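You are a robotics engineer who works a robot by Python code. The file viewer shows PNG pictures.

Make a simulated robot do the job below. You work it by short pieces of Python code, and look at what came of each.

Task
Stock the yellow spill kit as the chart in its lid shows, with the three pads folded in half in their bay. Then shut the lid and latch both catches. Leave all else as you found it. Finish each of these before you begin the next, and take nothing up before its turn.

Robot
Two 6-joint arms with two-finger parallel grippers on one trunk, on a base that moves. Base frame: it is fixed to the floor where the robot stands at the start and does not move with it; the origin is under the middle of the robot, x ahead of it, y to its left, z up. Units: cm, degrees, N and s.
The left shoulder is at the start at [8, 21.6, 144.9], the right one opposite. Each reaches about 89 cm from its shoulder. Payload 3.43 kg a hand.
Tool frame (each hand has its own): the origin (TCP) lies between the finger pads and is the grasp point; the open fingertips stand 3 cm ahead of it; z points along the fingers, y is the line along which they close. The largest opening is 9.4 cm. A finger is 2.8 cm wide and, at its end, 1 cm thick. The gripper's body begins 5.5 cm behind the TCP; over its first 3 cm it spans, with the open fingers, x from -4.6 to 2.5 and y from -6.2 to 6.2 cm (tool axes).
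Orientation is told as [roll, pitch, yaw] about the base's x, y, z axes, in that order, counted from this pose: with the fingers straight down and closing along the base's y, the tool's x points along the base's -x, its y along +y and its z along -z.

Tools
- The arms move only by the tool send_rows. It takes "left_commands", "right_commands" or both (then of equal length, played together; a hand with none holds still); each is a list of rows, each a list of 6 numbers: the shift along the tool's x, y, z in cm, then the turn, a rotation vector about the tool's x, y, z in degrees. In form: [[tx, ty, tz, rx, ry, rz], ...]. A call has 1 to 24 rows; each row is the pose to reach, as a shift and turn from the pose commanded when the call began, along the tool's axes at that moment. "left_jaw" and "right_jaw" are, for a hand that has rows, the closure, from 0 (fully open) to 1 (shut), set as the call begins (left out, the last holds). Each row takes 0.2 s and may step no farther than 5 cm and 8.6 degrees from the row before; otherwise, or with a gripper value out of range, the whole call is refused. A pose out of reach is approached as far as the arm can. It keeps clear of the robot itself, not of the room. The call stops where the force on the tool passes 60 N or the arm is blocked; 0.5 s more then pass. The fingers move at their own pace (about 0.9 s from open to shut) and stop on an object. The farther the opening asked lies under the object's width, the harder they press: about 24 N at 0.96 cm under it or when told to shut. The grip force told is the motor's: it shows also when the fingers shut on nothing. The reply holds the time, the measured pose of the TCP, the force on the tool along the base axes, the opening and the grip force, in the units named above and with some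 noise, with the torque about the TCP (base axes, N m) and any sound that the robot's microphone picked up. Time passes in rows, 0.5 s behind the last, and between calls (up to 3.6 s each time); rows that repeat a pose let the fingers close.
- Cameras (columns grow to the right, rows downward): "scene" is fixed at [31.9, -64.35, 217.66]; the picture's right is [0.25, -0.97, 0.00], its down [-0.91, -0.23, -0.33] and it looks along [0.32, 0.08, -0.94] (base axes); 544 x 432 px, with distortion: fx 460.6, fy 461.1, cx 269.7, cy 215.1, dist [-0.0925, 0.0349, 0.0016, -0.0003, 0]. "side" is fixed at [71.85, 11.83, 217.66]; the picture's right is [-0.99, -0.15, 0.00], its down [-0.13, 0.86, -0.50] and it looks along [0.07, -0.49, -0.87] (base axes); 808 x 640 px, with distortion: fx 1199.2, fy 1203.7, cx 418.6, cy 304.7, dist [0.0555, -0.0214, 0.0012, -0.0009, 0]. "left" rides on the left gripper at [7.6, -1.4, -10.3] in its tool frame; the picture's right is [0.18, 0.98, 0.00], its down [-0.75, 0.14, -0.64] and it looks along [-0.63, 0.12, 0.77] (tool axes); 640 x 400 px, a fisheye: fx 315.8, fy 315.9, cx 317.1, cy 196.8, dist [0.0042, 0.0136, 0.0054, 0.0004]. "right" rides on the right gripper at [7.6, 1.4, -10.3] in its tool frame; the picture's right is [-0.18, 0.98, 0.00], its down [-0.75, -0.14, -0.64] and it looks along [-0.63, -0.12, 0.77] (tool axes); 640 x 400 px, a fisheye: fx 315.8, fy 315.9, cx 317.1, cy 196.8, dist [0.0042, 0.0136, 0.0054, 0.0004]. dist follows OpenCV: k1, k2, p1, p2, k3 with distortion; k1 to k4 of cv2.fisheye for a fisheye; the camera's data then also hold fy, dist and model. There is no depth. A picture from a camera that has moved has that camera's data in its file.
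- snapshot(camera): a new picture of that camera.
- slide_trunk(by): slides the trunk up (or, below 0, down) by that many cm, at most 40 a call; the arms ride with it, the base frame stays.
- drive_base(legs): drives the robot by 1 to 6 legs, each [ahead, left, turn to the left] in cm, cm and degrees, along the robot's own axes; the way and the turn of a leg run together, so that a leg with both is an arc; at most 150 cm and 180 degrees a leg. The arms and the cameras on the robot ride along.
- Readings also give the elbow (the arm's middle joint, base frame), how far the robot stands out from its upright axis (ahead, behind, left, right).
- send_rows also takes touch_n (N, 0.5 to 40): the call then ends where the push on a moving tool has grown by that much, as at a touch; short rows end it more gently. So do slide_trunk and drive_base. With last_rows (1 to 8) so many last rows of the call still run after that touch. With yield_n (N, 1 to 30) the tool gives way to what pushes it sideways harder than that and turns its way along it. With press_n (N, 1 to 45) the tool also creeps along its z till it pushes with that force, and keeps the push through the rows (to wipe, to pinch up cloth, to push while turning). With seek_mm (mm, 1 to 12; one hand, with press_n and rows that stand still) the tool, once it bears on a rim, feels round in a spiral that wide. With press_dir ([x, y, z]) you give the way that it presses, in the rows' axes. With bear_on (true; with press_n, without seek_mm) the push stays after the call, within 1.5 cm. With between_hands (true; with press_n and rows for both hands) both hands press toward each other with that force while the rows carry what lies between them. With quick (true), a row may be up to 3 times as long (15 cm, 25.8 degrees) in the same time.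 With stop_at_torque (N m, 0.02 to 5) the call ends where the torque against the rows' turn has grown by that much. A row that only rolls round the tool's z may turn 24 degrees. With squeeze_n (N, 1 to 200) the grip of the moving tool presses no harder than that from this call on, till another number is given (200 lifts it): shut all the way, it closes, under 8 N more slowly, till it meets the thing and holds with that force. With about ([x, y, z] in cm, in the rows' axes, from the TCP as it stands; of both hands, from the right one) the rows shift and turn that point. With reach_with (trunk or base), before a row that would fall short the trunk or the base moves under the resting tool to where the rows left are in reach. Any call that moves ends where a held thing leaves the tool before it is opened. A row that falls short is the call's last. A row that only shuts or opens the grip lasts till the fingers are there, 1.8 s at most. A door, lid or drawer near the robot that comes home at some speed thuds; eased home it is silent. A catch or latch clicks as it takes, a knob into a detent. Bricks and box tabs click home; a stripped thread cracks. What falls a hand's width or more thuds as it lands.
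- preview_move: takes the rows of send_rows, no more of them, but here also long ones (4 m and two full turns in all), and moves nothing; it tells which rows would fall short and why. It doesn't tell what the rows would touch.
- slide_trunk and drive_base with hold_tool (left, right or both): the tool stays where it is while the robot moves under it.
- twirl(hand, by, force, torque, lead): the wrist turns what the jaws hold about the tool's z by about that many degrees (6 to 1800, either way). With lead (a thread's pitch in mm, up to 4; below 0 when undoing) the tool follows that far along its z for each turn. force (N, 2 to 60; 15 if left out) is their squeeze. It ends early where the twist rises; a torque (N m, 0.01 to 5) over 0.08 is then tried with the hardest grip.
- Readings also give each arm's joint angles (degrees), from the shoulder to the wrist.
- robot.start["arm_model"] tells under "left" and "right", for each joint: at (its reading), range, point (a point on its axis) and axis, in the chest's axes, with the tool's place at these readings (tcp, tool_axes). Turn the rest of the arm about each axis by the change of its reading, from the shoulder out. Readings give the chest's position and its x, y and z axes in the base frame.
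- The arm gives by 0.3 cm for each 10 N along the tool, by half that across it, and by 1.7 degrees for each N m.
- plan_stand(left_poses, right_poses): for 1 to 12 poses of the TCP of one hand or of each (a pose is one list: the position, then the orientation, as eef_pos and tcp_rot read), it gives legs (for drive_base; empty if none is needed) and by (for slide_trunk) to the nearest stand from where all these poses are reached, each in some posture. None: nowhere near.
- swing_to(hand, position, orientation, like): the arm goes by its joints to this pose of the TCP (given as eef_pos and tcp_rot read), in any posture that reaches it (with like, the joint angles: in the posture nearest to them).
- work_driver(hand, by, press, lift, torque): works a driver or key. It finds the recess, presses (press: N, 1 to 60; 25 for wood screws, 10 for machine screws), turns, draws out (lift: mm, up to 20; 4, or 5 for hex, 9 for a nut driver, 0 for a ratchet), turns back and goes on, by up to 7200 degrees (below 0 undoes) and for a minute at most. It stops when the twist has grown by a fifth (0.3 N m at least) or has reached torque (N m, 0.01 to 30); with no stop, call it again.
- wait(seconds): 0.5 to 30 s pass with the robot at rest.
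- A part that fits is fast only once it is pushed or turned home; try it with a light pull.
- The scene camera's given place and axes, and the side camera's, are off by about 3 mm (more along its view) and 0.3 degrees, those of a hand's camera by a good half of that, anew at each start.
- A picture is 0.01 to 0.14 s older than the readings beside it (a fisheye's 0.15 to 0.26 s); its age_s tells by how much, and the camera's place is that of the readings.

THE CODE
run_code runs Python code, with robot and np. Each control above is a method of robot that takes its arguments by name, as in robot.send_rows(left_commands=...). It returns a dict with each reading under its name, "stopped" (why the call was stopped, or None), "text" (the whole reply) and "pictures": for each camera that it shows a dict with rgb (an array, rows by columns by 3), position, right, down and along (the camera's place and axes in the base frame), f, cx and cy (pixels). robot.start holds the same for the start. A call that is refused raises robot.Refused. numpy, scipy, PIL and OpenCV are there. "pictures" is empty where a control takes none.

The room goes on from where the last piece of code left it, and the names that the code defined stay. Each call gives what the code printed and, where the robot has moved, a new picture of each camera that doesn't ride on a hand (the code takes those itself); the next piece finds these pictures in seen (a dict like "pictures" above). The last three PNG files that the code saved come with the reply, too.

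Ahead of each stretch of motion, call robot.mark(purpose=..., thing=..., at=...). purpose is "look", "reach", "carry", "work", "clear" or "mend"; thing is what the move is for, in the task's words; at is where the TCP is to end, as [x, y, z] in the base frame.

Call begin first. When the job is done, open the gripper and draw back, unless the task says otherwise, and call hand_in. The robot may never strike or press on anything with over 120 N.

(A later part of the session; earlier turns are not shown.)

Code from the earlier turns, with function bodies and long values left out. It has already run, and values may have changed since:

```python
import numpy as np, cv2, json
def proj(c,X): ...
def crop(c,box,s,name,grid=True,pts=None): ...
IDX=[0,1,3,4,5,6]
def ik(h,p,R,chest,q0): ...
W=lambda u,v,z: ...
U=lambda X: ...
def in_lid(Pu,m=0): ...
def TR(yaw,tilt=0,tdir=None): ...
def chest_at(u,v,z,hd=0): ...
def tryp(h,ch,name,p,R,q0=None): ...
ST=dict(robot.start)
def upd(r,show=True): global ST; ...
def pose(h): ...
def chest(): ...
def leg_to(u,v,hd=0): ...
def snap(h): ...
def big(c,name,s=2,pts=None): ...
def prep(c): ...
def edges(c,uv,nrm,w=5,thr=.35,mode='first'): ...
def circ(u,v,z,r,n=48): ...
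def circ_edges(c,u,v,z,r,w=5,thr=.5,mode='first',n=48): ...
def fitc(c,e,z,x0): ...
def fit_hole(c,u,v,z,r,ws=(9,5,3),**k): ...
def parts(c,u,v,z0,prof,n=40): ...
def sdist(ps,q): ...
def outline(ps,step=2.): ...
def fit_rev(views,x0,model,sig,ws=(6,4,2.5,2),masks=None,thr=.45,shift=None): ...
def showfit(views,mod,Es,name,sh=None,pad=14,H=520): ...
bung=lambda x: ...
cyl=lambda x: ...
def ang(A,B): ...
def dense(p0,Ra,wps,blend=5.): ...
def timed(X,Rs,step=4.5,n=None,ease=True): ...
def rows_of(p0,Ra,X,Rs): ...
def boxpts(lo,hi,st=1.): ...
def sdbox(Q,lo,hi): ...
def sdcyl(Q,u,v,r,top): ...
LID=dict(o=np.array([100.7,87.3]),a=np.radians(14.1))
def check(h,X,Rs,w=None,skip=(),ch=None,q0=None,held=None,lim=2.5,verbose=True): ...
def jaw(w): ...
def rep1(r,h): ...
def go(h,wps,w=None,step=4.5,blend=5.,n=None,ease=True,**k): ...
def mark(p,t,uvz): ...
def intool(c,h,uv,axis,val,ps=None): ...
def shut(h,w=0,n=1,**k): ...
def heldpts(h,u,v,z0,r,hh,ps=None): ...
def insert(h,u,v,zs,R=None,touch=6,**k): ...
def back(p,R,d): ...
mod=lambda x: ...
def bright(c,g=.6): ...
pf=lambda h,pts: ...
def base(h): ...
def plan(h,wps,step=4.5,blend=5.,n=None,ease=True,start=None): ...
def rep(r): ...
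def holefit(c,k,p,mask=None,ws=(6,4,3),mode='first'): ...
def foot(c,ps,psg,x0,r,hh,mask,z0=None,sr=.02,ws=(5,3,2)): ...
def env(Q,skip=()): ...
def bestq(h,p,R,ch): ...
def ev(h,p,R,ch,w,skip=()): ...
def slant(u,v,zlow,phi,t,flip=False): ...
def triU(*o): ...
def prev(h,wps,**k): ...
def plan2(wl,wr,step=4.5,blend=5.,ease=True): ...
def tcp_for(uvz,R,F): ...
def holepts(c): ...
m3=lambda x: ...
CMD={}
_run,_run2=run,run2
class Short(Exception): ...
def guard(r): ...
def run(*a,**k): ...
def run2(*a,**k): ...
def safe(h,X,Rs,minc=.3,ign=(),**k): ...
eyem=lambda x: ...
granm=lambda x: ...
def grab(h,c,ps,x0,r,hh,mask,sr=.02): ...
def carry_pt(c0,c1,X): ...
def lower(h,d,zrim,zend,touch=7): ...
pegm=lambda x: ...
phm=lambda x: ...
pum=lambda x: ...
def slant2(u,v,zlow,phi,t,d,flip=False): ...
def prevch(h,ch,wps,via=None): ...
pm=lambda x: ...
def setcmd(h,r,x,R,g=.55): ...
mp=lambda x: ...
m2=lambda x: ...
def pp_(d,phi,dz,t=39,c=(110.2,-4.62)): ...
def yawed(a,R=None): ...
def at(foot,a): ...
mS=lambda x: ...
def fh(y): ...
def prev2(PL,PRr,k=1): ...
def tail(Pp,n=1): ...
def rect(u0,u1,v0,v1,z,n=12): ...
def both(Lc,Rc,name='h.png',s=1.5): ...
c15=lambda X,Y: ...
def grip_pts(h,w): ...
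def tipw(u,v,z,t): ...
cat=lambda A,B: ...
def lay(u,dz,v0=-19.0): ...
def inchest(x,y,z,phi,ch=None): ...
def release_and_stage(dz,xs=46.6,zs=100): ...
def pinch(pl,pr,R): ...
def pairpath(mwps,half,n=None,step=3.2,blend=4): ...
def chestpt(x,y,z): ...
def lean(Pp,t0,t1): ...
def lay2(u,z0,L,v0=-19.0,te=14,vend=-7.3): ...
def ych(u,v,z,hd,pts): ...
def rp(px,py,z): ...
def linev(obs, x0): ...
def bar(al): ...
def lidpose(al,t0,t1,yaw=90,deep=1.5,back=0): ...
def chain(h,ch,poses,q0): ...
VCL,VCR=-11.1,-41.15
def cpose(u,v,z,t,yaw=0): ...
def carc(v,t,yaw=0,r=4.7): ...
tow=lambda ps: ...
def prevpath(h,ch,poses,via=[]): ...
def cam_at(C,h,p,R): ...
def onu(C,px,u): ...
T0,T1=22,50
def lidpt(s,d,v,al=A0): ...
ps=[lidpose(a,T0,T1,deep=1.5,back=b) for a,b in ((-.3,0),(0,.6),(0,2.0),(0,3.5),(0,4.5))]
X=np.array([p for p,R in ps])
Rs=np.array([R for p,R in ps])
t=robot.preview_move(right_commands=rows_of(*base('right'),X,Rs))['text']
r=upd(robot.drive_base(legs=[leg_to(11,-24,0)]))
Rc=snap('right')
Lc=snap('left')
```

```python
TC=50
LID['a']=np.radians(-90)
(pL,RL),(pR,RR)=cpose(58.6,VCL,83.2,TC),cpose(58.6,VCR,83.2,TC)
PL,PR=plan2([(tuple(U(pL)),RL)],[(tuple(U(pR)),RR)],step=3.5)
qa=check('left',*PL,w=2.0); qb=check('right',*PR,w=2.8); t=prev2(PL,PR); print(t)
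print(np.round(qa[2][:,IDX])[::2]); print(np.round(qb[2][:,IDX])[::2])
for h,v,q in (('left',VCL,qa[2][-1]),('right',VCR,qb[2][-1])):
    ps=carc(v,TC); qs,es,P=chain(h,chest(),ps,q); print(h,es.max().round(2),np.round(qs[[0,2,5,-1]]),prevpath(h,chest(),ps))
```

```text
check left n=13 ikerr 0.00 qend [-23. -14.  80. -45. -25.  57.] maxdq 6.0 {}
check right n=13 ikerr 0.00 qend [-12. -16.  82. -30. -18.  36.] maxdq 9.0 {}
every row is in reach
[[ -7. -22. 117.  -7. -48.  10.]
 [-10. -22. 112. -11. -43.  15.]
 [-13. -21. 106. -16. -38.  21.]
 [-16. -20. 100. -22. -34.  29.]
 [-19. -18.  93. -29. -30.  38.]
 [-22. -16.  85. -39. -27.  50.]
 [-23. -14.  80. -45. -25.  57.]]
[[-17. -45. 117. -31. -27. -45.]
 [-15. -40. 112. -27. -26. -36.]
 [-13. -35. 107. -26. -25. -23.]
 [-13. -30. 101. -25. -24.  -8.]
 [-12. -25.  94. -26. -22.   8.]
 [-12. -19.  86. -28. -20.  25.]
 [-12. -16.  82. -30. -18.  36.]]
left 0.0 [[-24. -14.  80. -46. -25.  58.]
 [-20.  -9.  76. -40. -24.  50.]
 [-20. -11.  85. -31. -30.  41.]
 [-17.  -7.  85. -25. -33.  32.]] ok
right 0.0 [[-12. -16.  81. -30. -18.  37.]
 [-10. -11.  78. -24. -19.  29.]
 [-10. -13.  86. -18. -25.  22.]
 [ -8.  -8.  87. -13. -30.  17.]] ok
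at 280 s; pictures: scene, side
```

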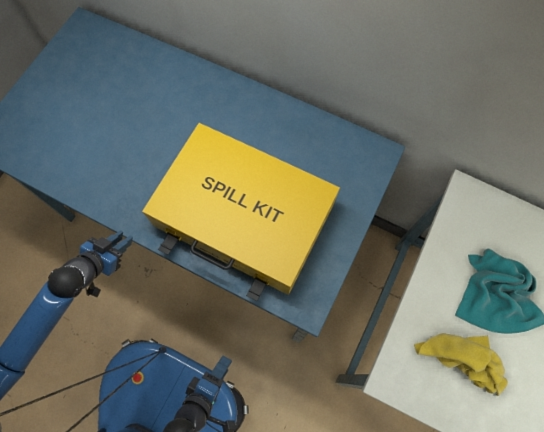

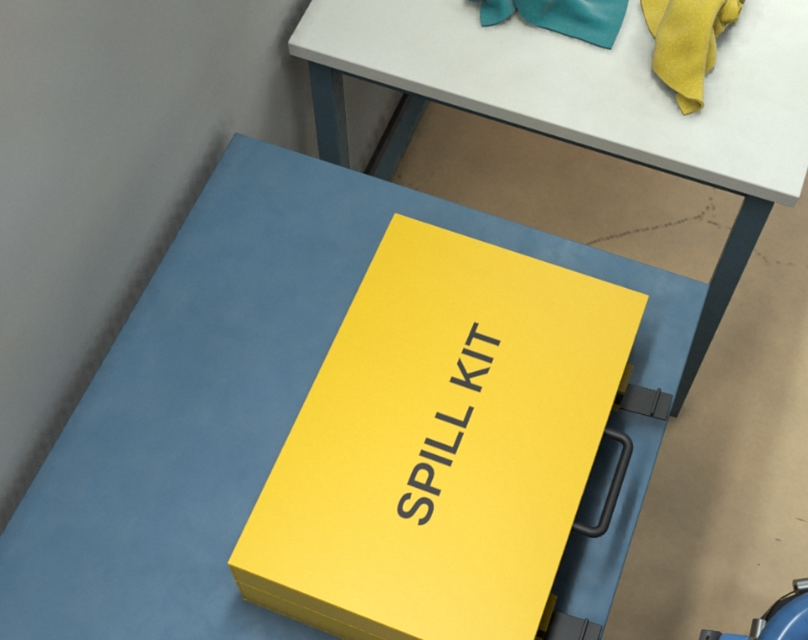

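```python
print(jaw(0.0),jaw(0.4))
Rb=Rc; Lb=Lc
mark('reach','catches',(55.4,-26.1,84.1))
r=run2(tail(PL),tail(PR),wl=0.0,wr=0.0)
Rc=snap('right'); Lc=snap('left'); both(Lc,Rc)
```

```text
1.0 0.9574468085106383
t=282.6 stop=None
 l uvz=[ 55.35 -11.24  84.14] rot=[0.0, -49.8, -12.8] F=[-0.36 -2.03  0.1 ] w=0.0 g=17.9 q=[-23.3, -14.1, 0.0, 80.5, -43.9, -25.4, 56.3]
 r uvz=[ 55.33 -41.23  84.09] rot=[0.2, -50.0, -12.9] F=[-1.18  0.25  1.9 ] w=0.0 g=19.2 q=[-11.7, -16.2, 0.0, 81.9, -29.7, -18.6, 36.3]
at 283 s; pictures: scene, side, h.png
```

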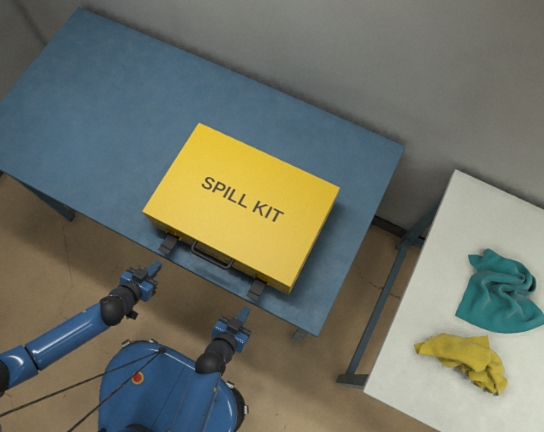

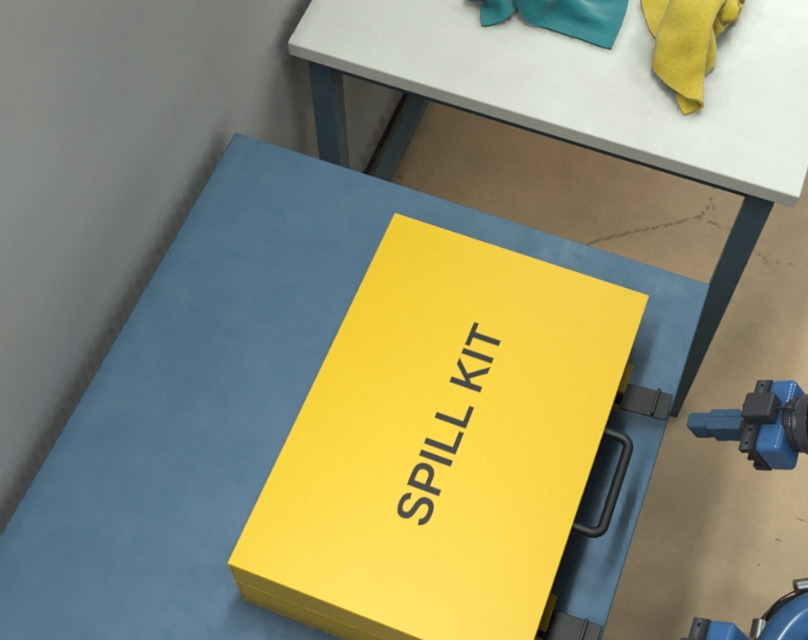

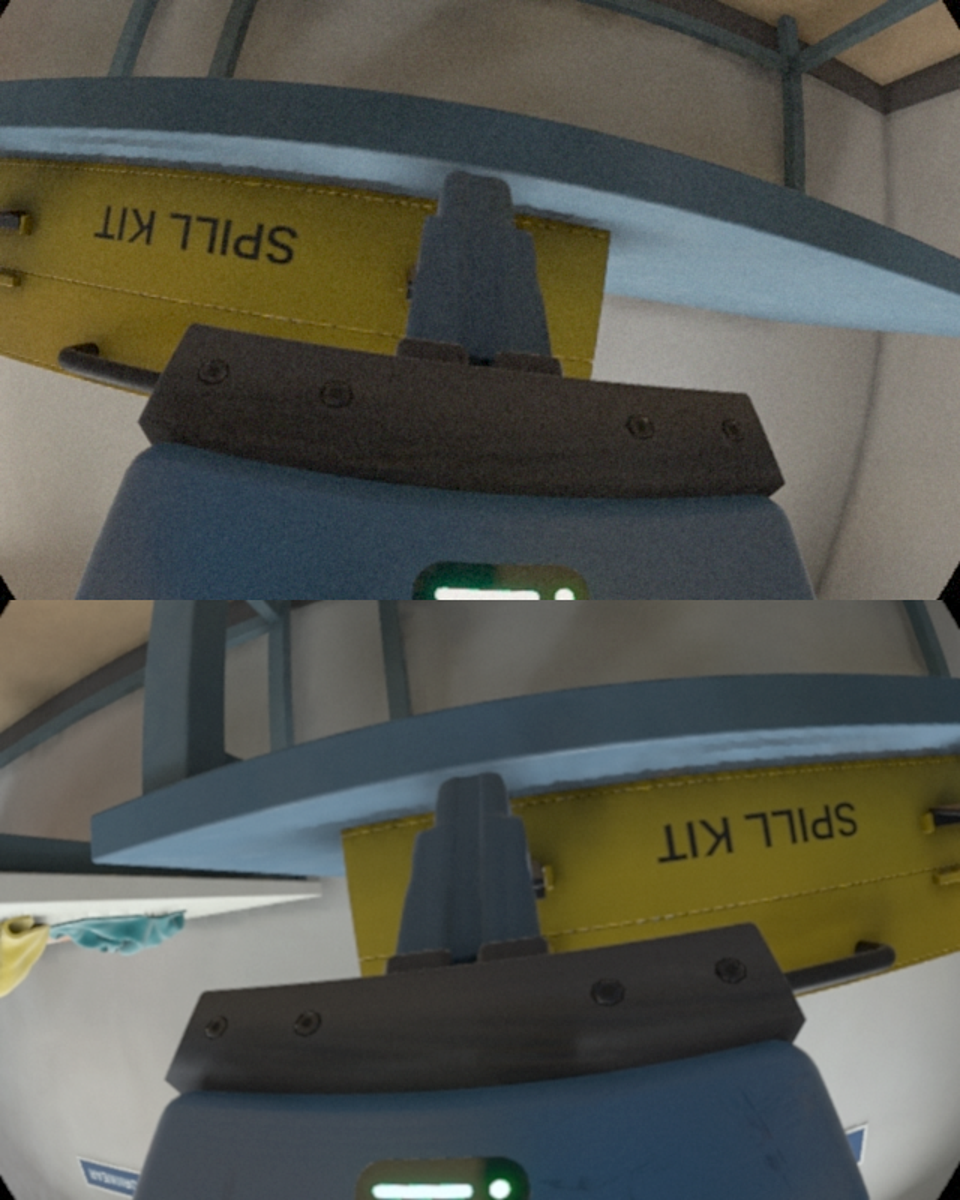

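```python
def catchpts(v,be=0,CH=CH):
    b=np.radians(be); e=np.array([-np.cos(b),np.sin(b)]); return [W(CH[0]+r*e[0],v+dv,CH[1]+r*e[1]) for r in (0,4.3,6.0) for dv in (-1.75,1.75)]
D3=seen['side']; p,R=pose('right')
tip=[p+R@np.array([x,y,3]) for x in(-1.4,1.4) for y in(-1.1,1.1)]
crop(D3,(600,350,760,470),7,'a.png',pts=proj(D3,np.array(catchpts(VCR)+tip)))
im=dict(Rb); im['rgb']=bright(Rb,.6); crop(im,(200,40,310,130),9,'b.png',pts=proj(Rb,np.array(catchpts(VCR)+[W(67.65,v,z) for v in (-50.1,-44,-38) for z in (87.4,93.4)])))
im=dict(Rc); im['rgb']=bright(Rc,.6); crop(im,(220,80,640,260),3,'c.png',pts=proj(Rc,np.array(catchpts(VCR)+catchpts(VCL)+[W(60.6,v,80.3) for v in np.linspace(-50,-10,9)]+[W(67.65,v,z) for v in (-50.1,-35,-25) for z in (80.3,87.4)])));
```

```text
at 283 s; pictures: a.png, b.png, c.png
```

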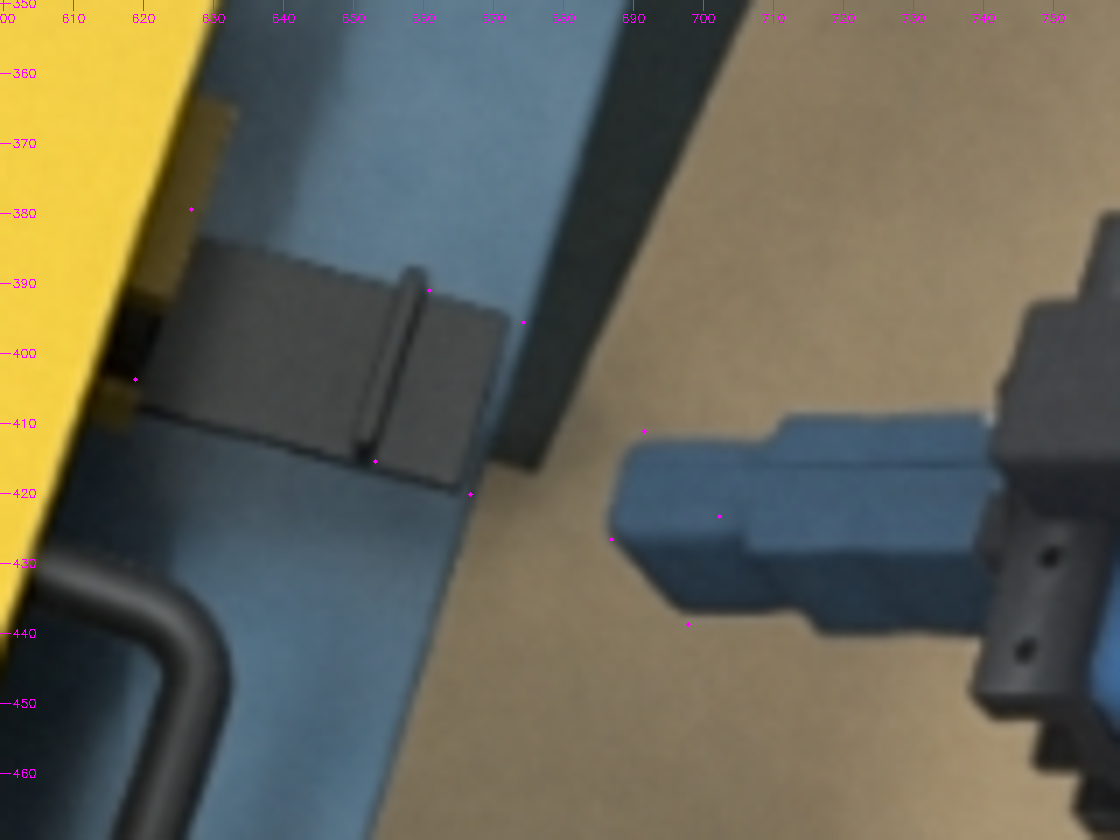

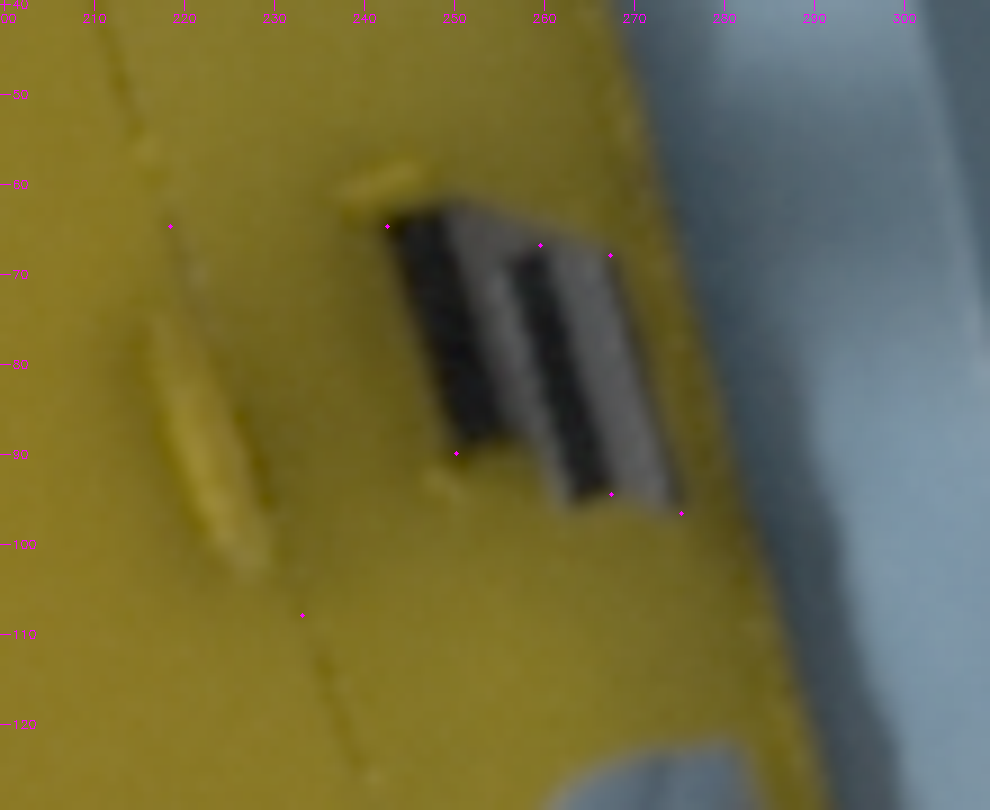

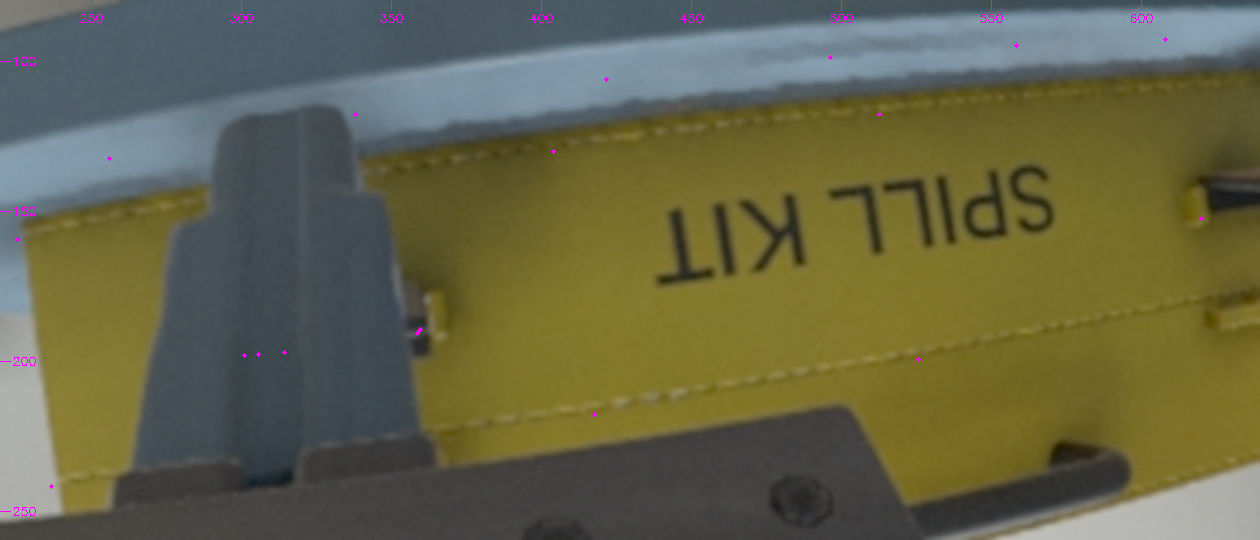

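```python
CH=np.array([67.1,84.3]); rr=4.8
cp_=[(59.6,83.1),(61.0,83.0),(62.1,83.1)]+[(CH[0]-rr*np.cos(b),CH[1]+rr*np.sin(b)) for b in np.radians([-5,6,18,30,41,50,57,61])]
print(np.round(cp_,1))
mk=lambda v,pts:(np.array([cpose(u,v,z,TC)[0] for u,z in pts]),np.array([cpose(u,v,z,TC)[1] for u,z in pts]))
A=mk(VCL,cp_); B=mk(VCR,cp_)
check('left',*A,w=0.0); check('right',*B,w=0.0); t=prev2(A,B); print(t); assert t.startswith('every')
mark('work','catches',(63.1,-26.1,90))
r=run2(A,B)
print([l for l in r['text'].split('\n') if not l.startswith(('left','right','chest','robot','trunk','stands'))])
Rc=snap('right'); Lc=snap('left'); both(Lc,Rc)
```

```text
[[59.6 83.1]
 [61.  83. ]
 [62.1 83.1]
 [62.3 83.9]
 [62.3 84.8]
 [62.5 85.8]
 [62.9 86.7]
 [63.5 87.4]
 [64.  88. ]
 [64.5 88.3]
 [64.8 88.5]]
check left n=11 ikerr 0.00 qend [-18.  -9.  86. -27. -31.  35.] maxdq 3.0 {'fing-table': (0.5, 2)}
check right n=11 ikerr 0.00 qend [ -9. -11.  88. -15. -28.  20.] maxdq 2.0 {'fing-table': (0.5, 2)}
every row is in reach
t=285.1 stop=None
 l uvz=[ 61.51 -11.17  89.41] rot=[0.3, -50.2, -13.1] F=[-0.65 -1.68  0.  ] w=0.0 g=18.7 q=[-18.4, -9.1, 0.0, 86.3, -27.5, -31.3, 35.5]
 r uvz=[ 61.52 -41.22  89.41] rot=[0.1, -50.0, -12.7] F=[-0.83 -1.31 -2.3 ] w=0.0 g=18.5 q=[-9.0, -10.9, 0.0, 88.1, -14.9, -28.3, 19.1]
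['clock: 285.1']
at 285 s; pictures: scene, side, h.png
```

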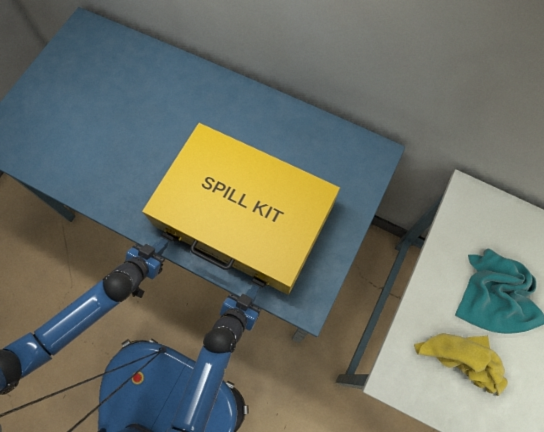

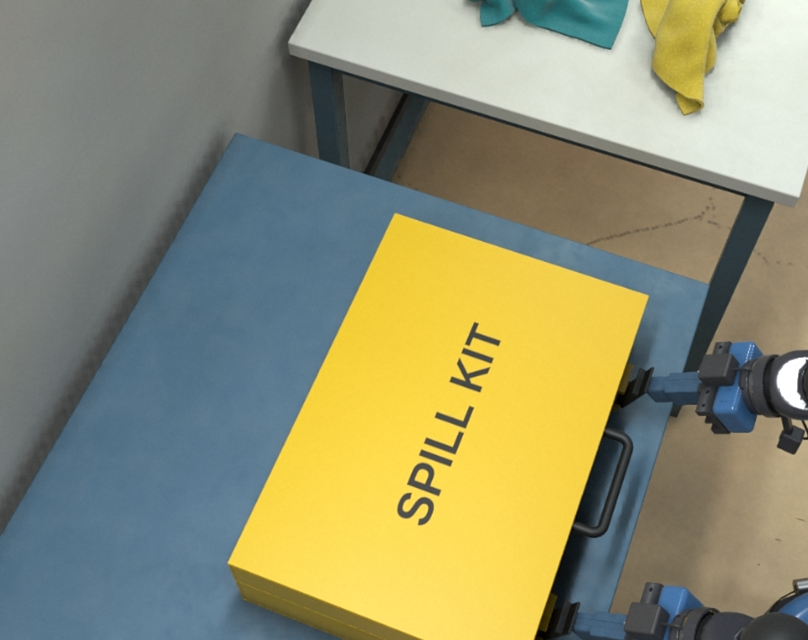

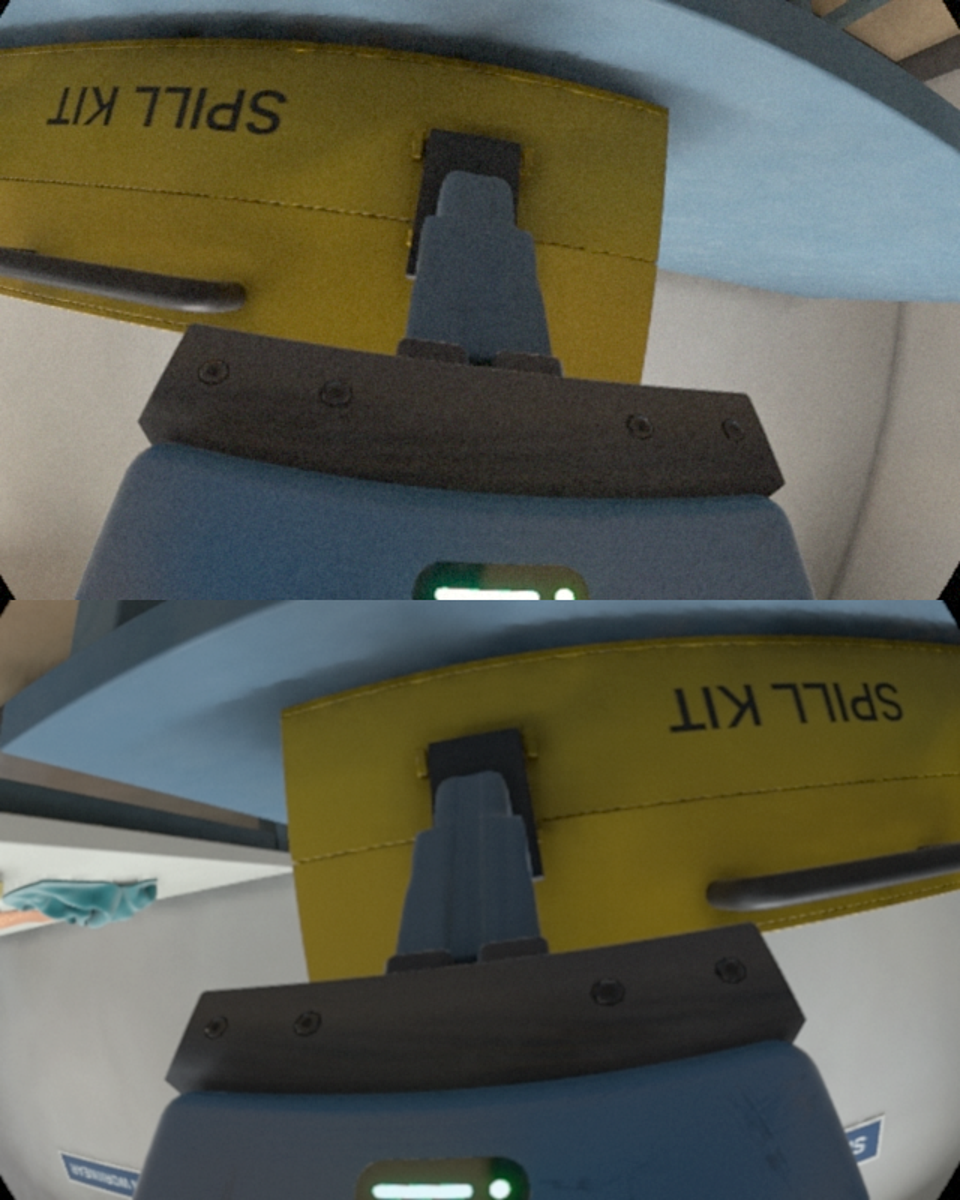

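```python
pp_=[(65.2,88.7),(65.6,88.85),(65.9,88.93),(66.15,88.98),(66.4,89.0),(66.6,89.0),(66.8,89.0)]
B=mk(VCR,pp_)
mark('work','right catch',U(B[0][-1]))
r=_run('right',*B,touch_n=20)
say=lambda r:print([l for l in r['text'].split('\n') if not l.startswith(('left','right','chest','robot','trunk','stands'))])
say(r); p,R=pose('right'); print('C',U(p+3*R[:,2]-1.4*R[:,0]),'F',U(np.array(ST['right_wrist_force'])))
Rc=snap('right'); Lc=snap('left'); both(Lc,Rc)
```

```text
t=286.8 stop=None
 r uvz=[ 62.97 -41.17  89.7 ] rot=[0.1, -49.6, -12.7] F=[-10.72   0.26   1.3 ] w=0.0 g=18.7 q=[-8.6, -8.5, 0.0, 86.5, -13.6, -29.5, 17.7]
  > heard: click
['clock: 286.8', 'heard: click']
C [ 66.17 -41.17  88.82] F [-10.72   0.26   1.3 ]
at 287 s; pictures: scene, side, h.png
```

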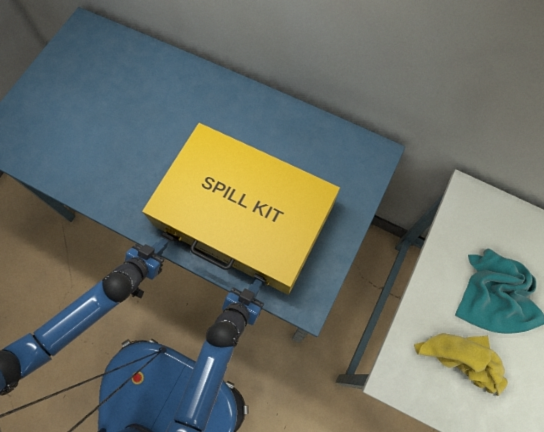

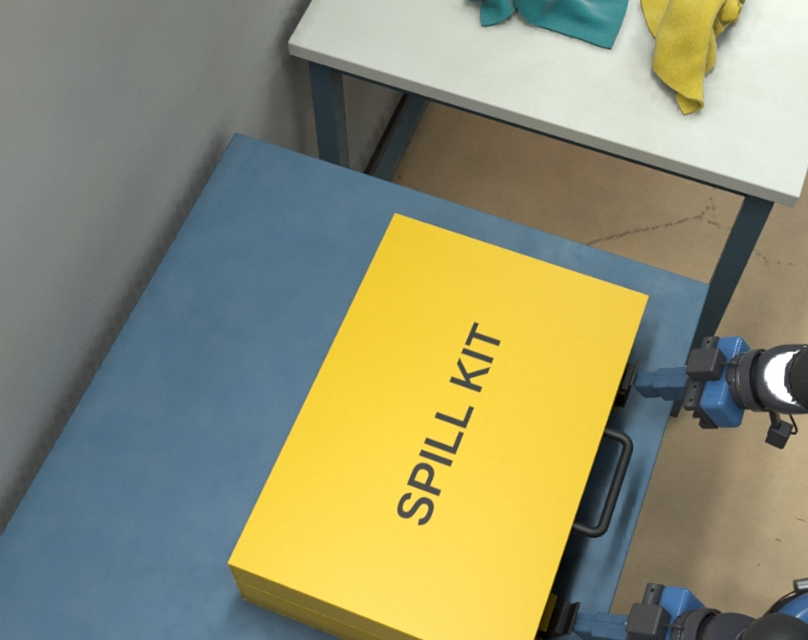

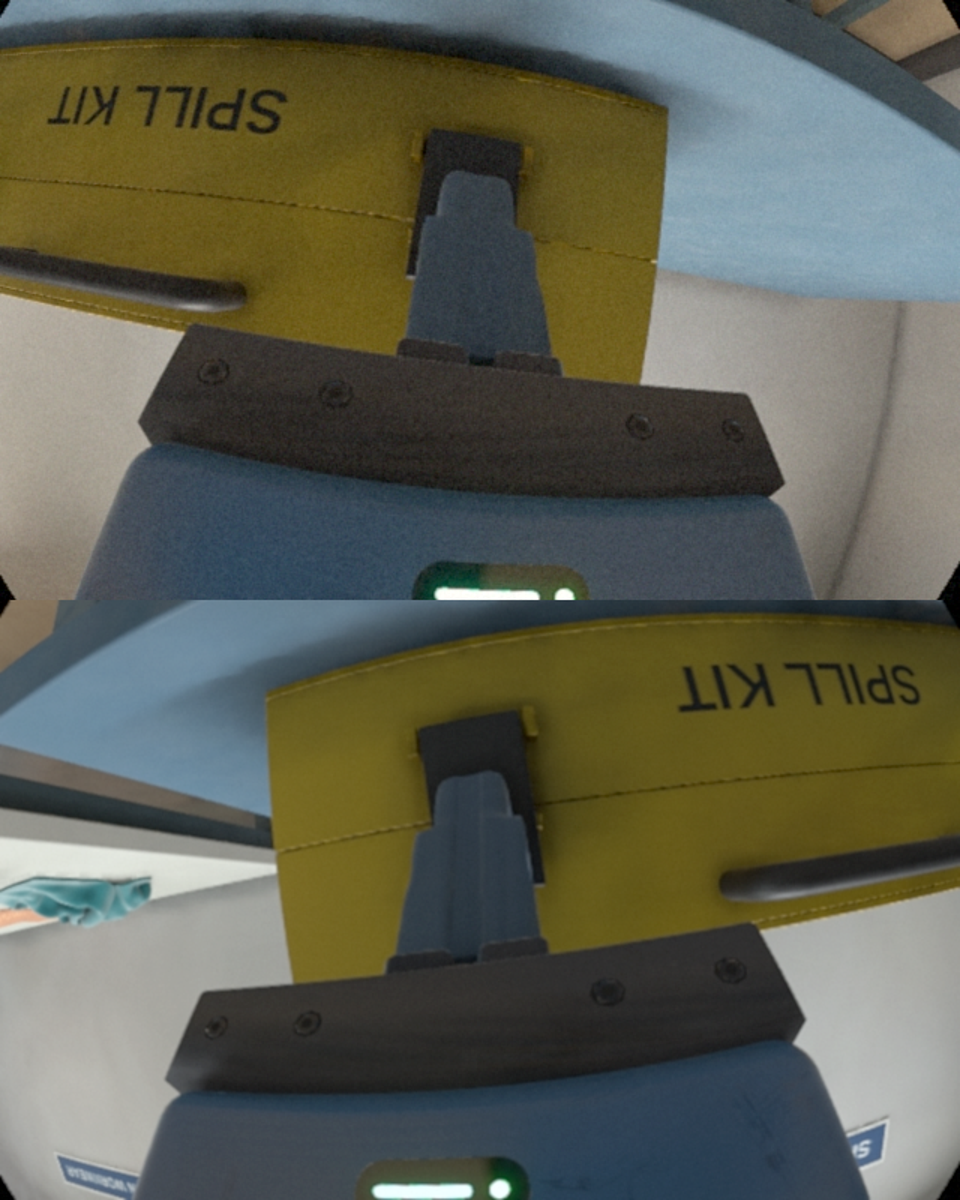

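```python
A=mk(VCL,pp_); B=mk(VCR,[(66.3,89),(65.8,89),(65.3,89),(64.8,89),(64.3,89),(63.8,89),(63.3,89)])
mark('work','left catch',U(A[0][-1]))
r=_run2(A,B,touch_n=20)
say(r); p,R=pose('left'); print('C',U(p+3*R[:,2]-1.4*R[:,0]),'F',U(np.array(ST['left_wrist_force'])))
Rc=snap('right'); Lc=snap('left'); both(Lc,Rc)
```

```text
t=289.3 stop=None
 l uvz=[ 63.09 -11.03  89.83] rot=[0.1, -49.5, -12.3] F=[-8.52 -2.22  0.5 ] w=0.0 g=17.8 q=[-17.2, -6.7, 0.0, 85.1, -24.9, -32.8, 32.8]
 r uvz=[ 60.15 -41.15  89.81] rot=[0.1, -50.1, -12.7] F=[-2.04 -0.05 -0.3 ] w=0.0 g=18.8 q=[-9.6, -13.0, 0.0, 90.5, -15.6, -28.9, 20.1]
  > heard: click
['clock: 289.3', 'heard: click']
C [ 66.28 -11.01  88.95] F [-8.52 -2.22  0.5 ]
at 289 s; pictures: scene, side, h.png
```

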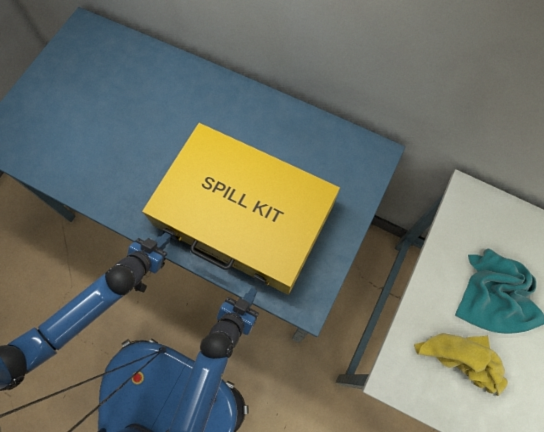

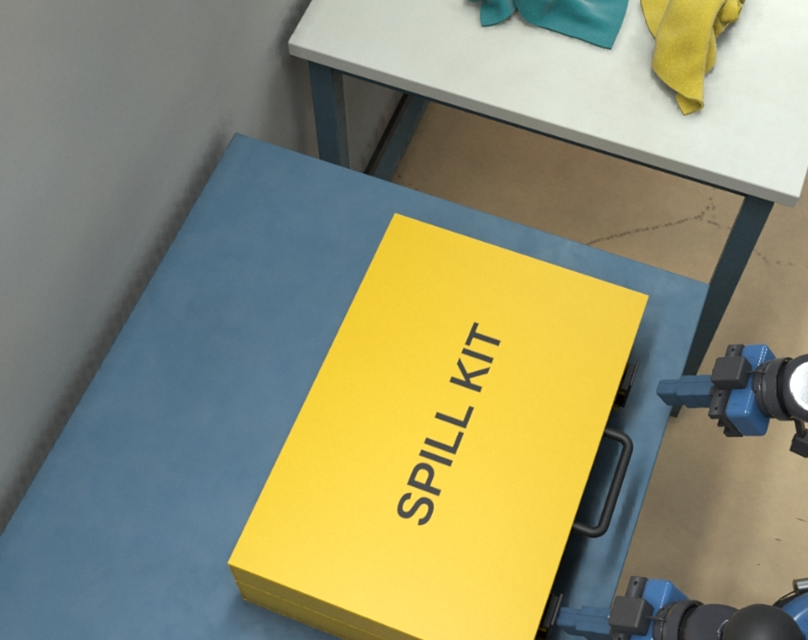

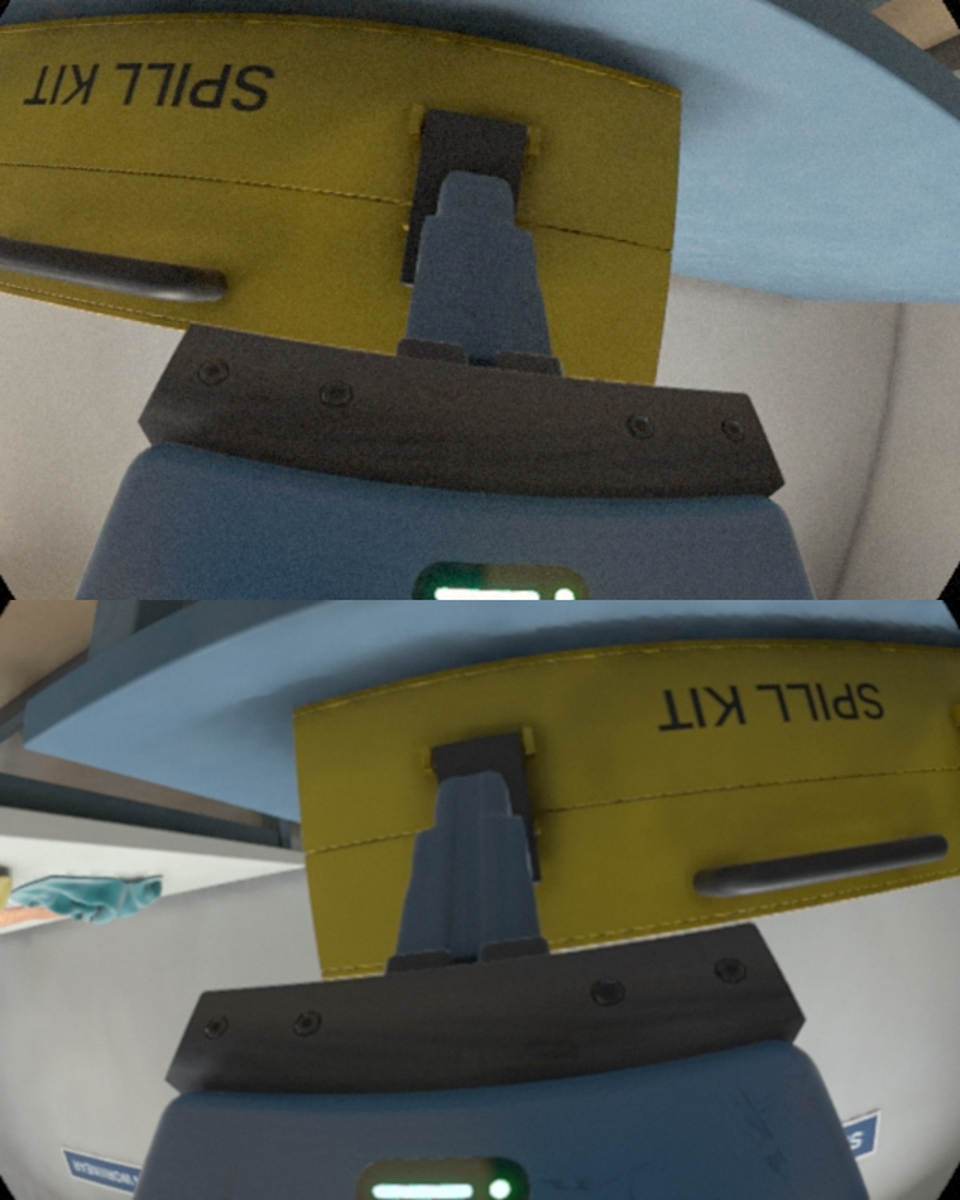

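```python
Rf=TR(0,TC)
PL,PR=plan2([((57,VCL,90.5),Rf),((48,VCL+2,94),Rf)],[((55,VCR,90.5),Rf),((48,VCR-2,94),Rf)],step=3.5,ease=True)
safe('left',*PL,w=0.5,minc=-5); t=prev2(PL,PR); print(t); assert t.startswith('every')
mark('clear','catches',(48,-26.1,94))
r=run2(tail(PL),tail(PR),wl=9.4,wr=9.4); say(r)
Rc=snap('right'); Lc=snap('left'); both(Lc,Rc)
D4=snap('side'); crop(D4,(520,340,680,640),4,'a.png');
```

```text
check left n=7 ikerr 0.00 qend [-27. -31. 111. -34. -38.  46.] maxdq 5.0 {'fing-lid': (2.2, 0)}
every row is in reach
t=292.0 stop=None
 l uvz=[47.93 -9.11 93.97] rot=[0.0, -50.0, -12.3] F=[ 0.04 -1.53  0.1 ] w=9.38 g=0.1 q=[-27.5, -31.4, 0.0, 110.7, -35.2, -38.2, 47.7]
 r uvz=[ 47.97 -43.13  94.04] rot=[0.0, -49.9, -12.6] F=[-1.96  0.07  0.  ] w=9.38 g=0.1 q=[-10.2, -33.7, 0.0, 112.0, -16.0, -29.8, 20.6]
['clock: 292.0']
at 292 s; pictures: scene, side, h.png, a.png
```

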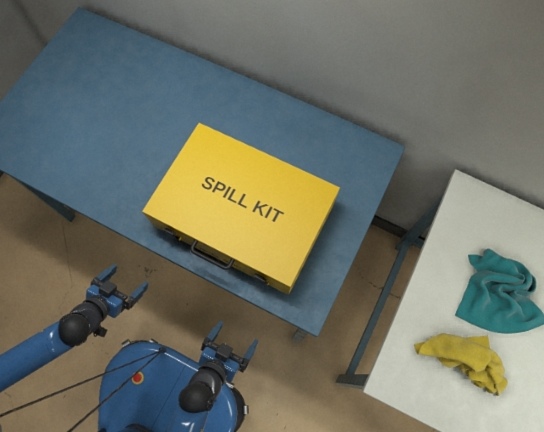

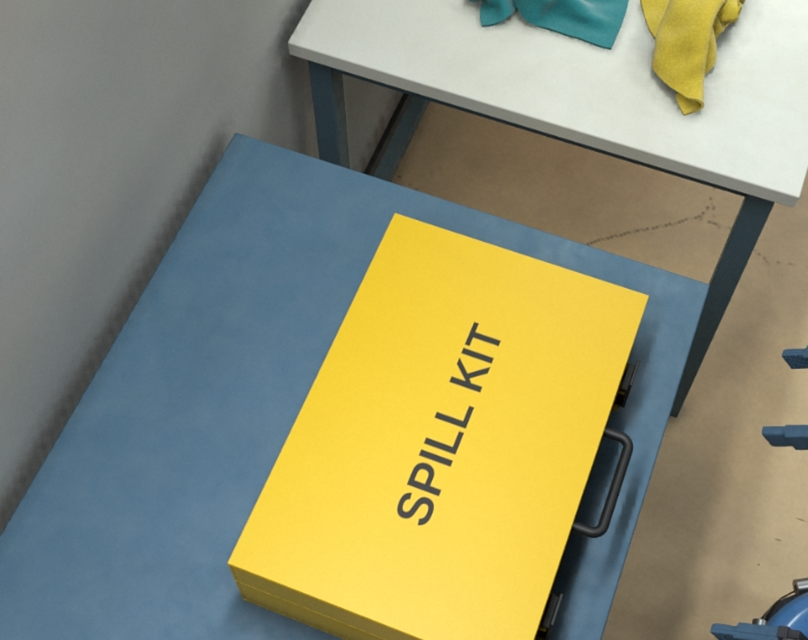

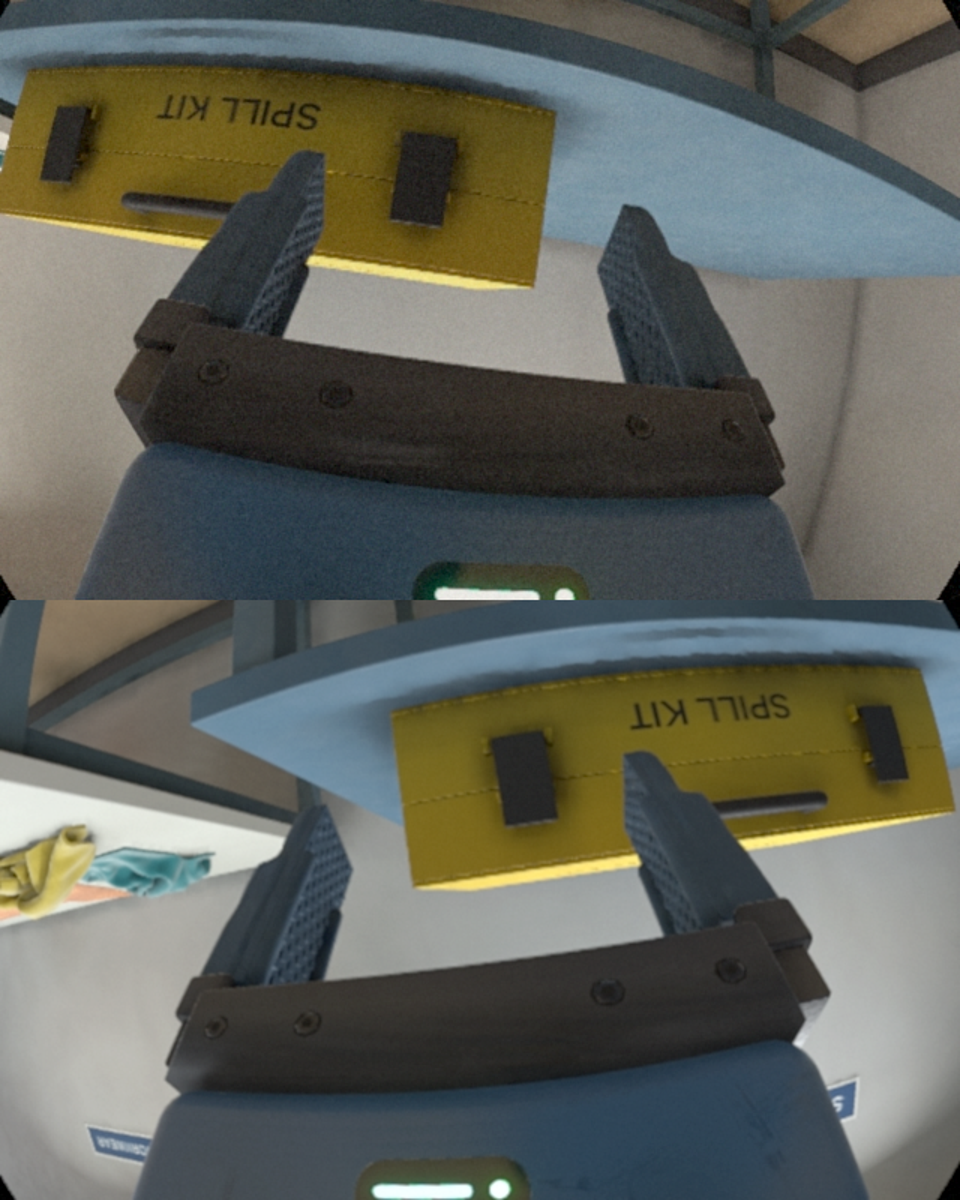

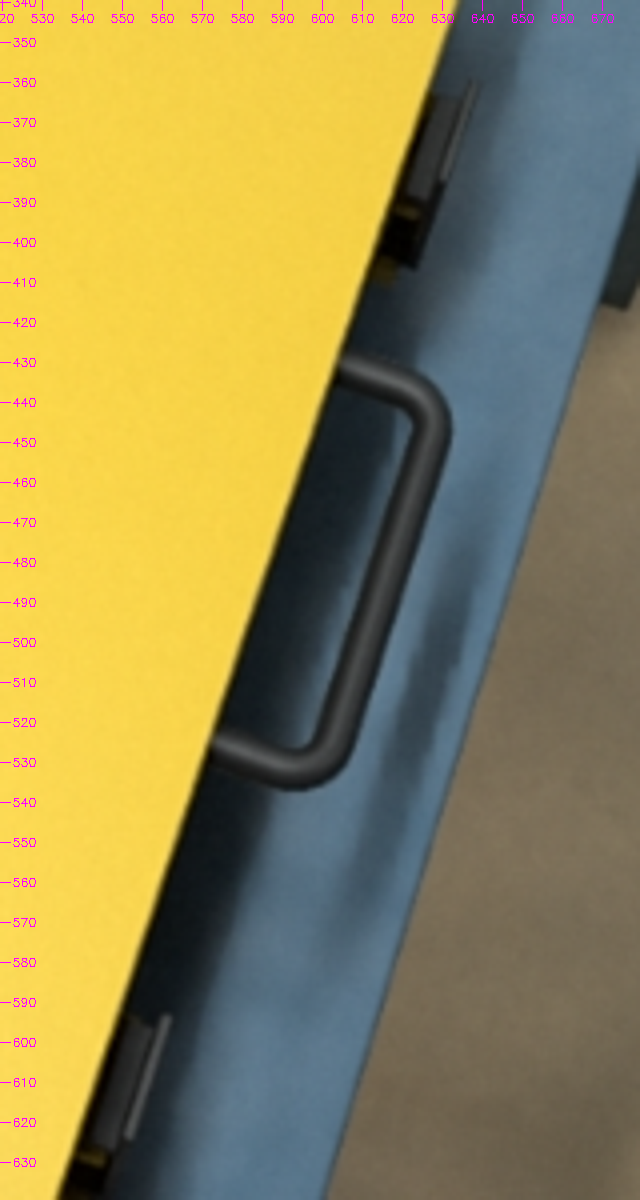

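Request:
hand_in()

```text
Handed in.
```

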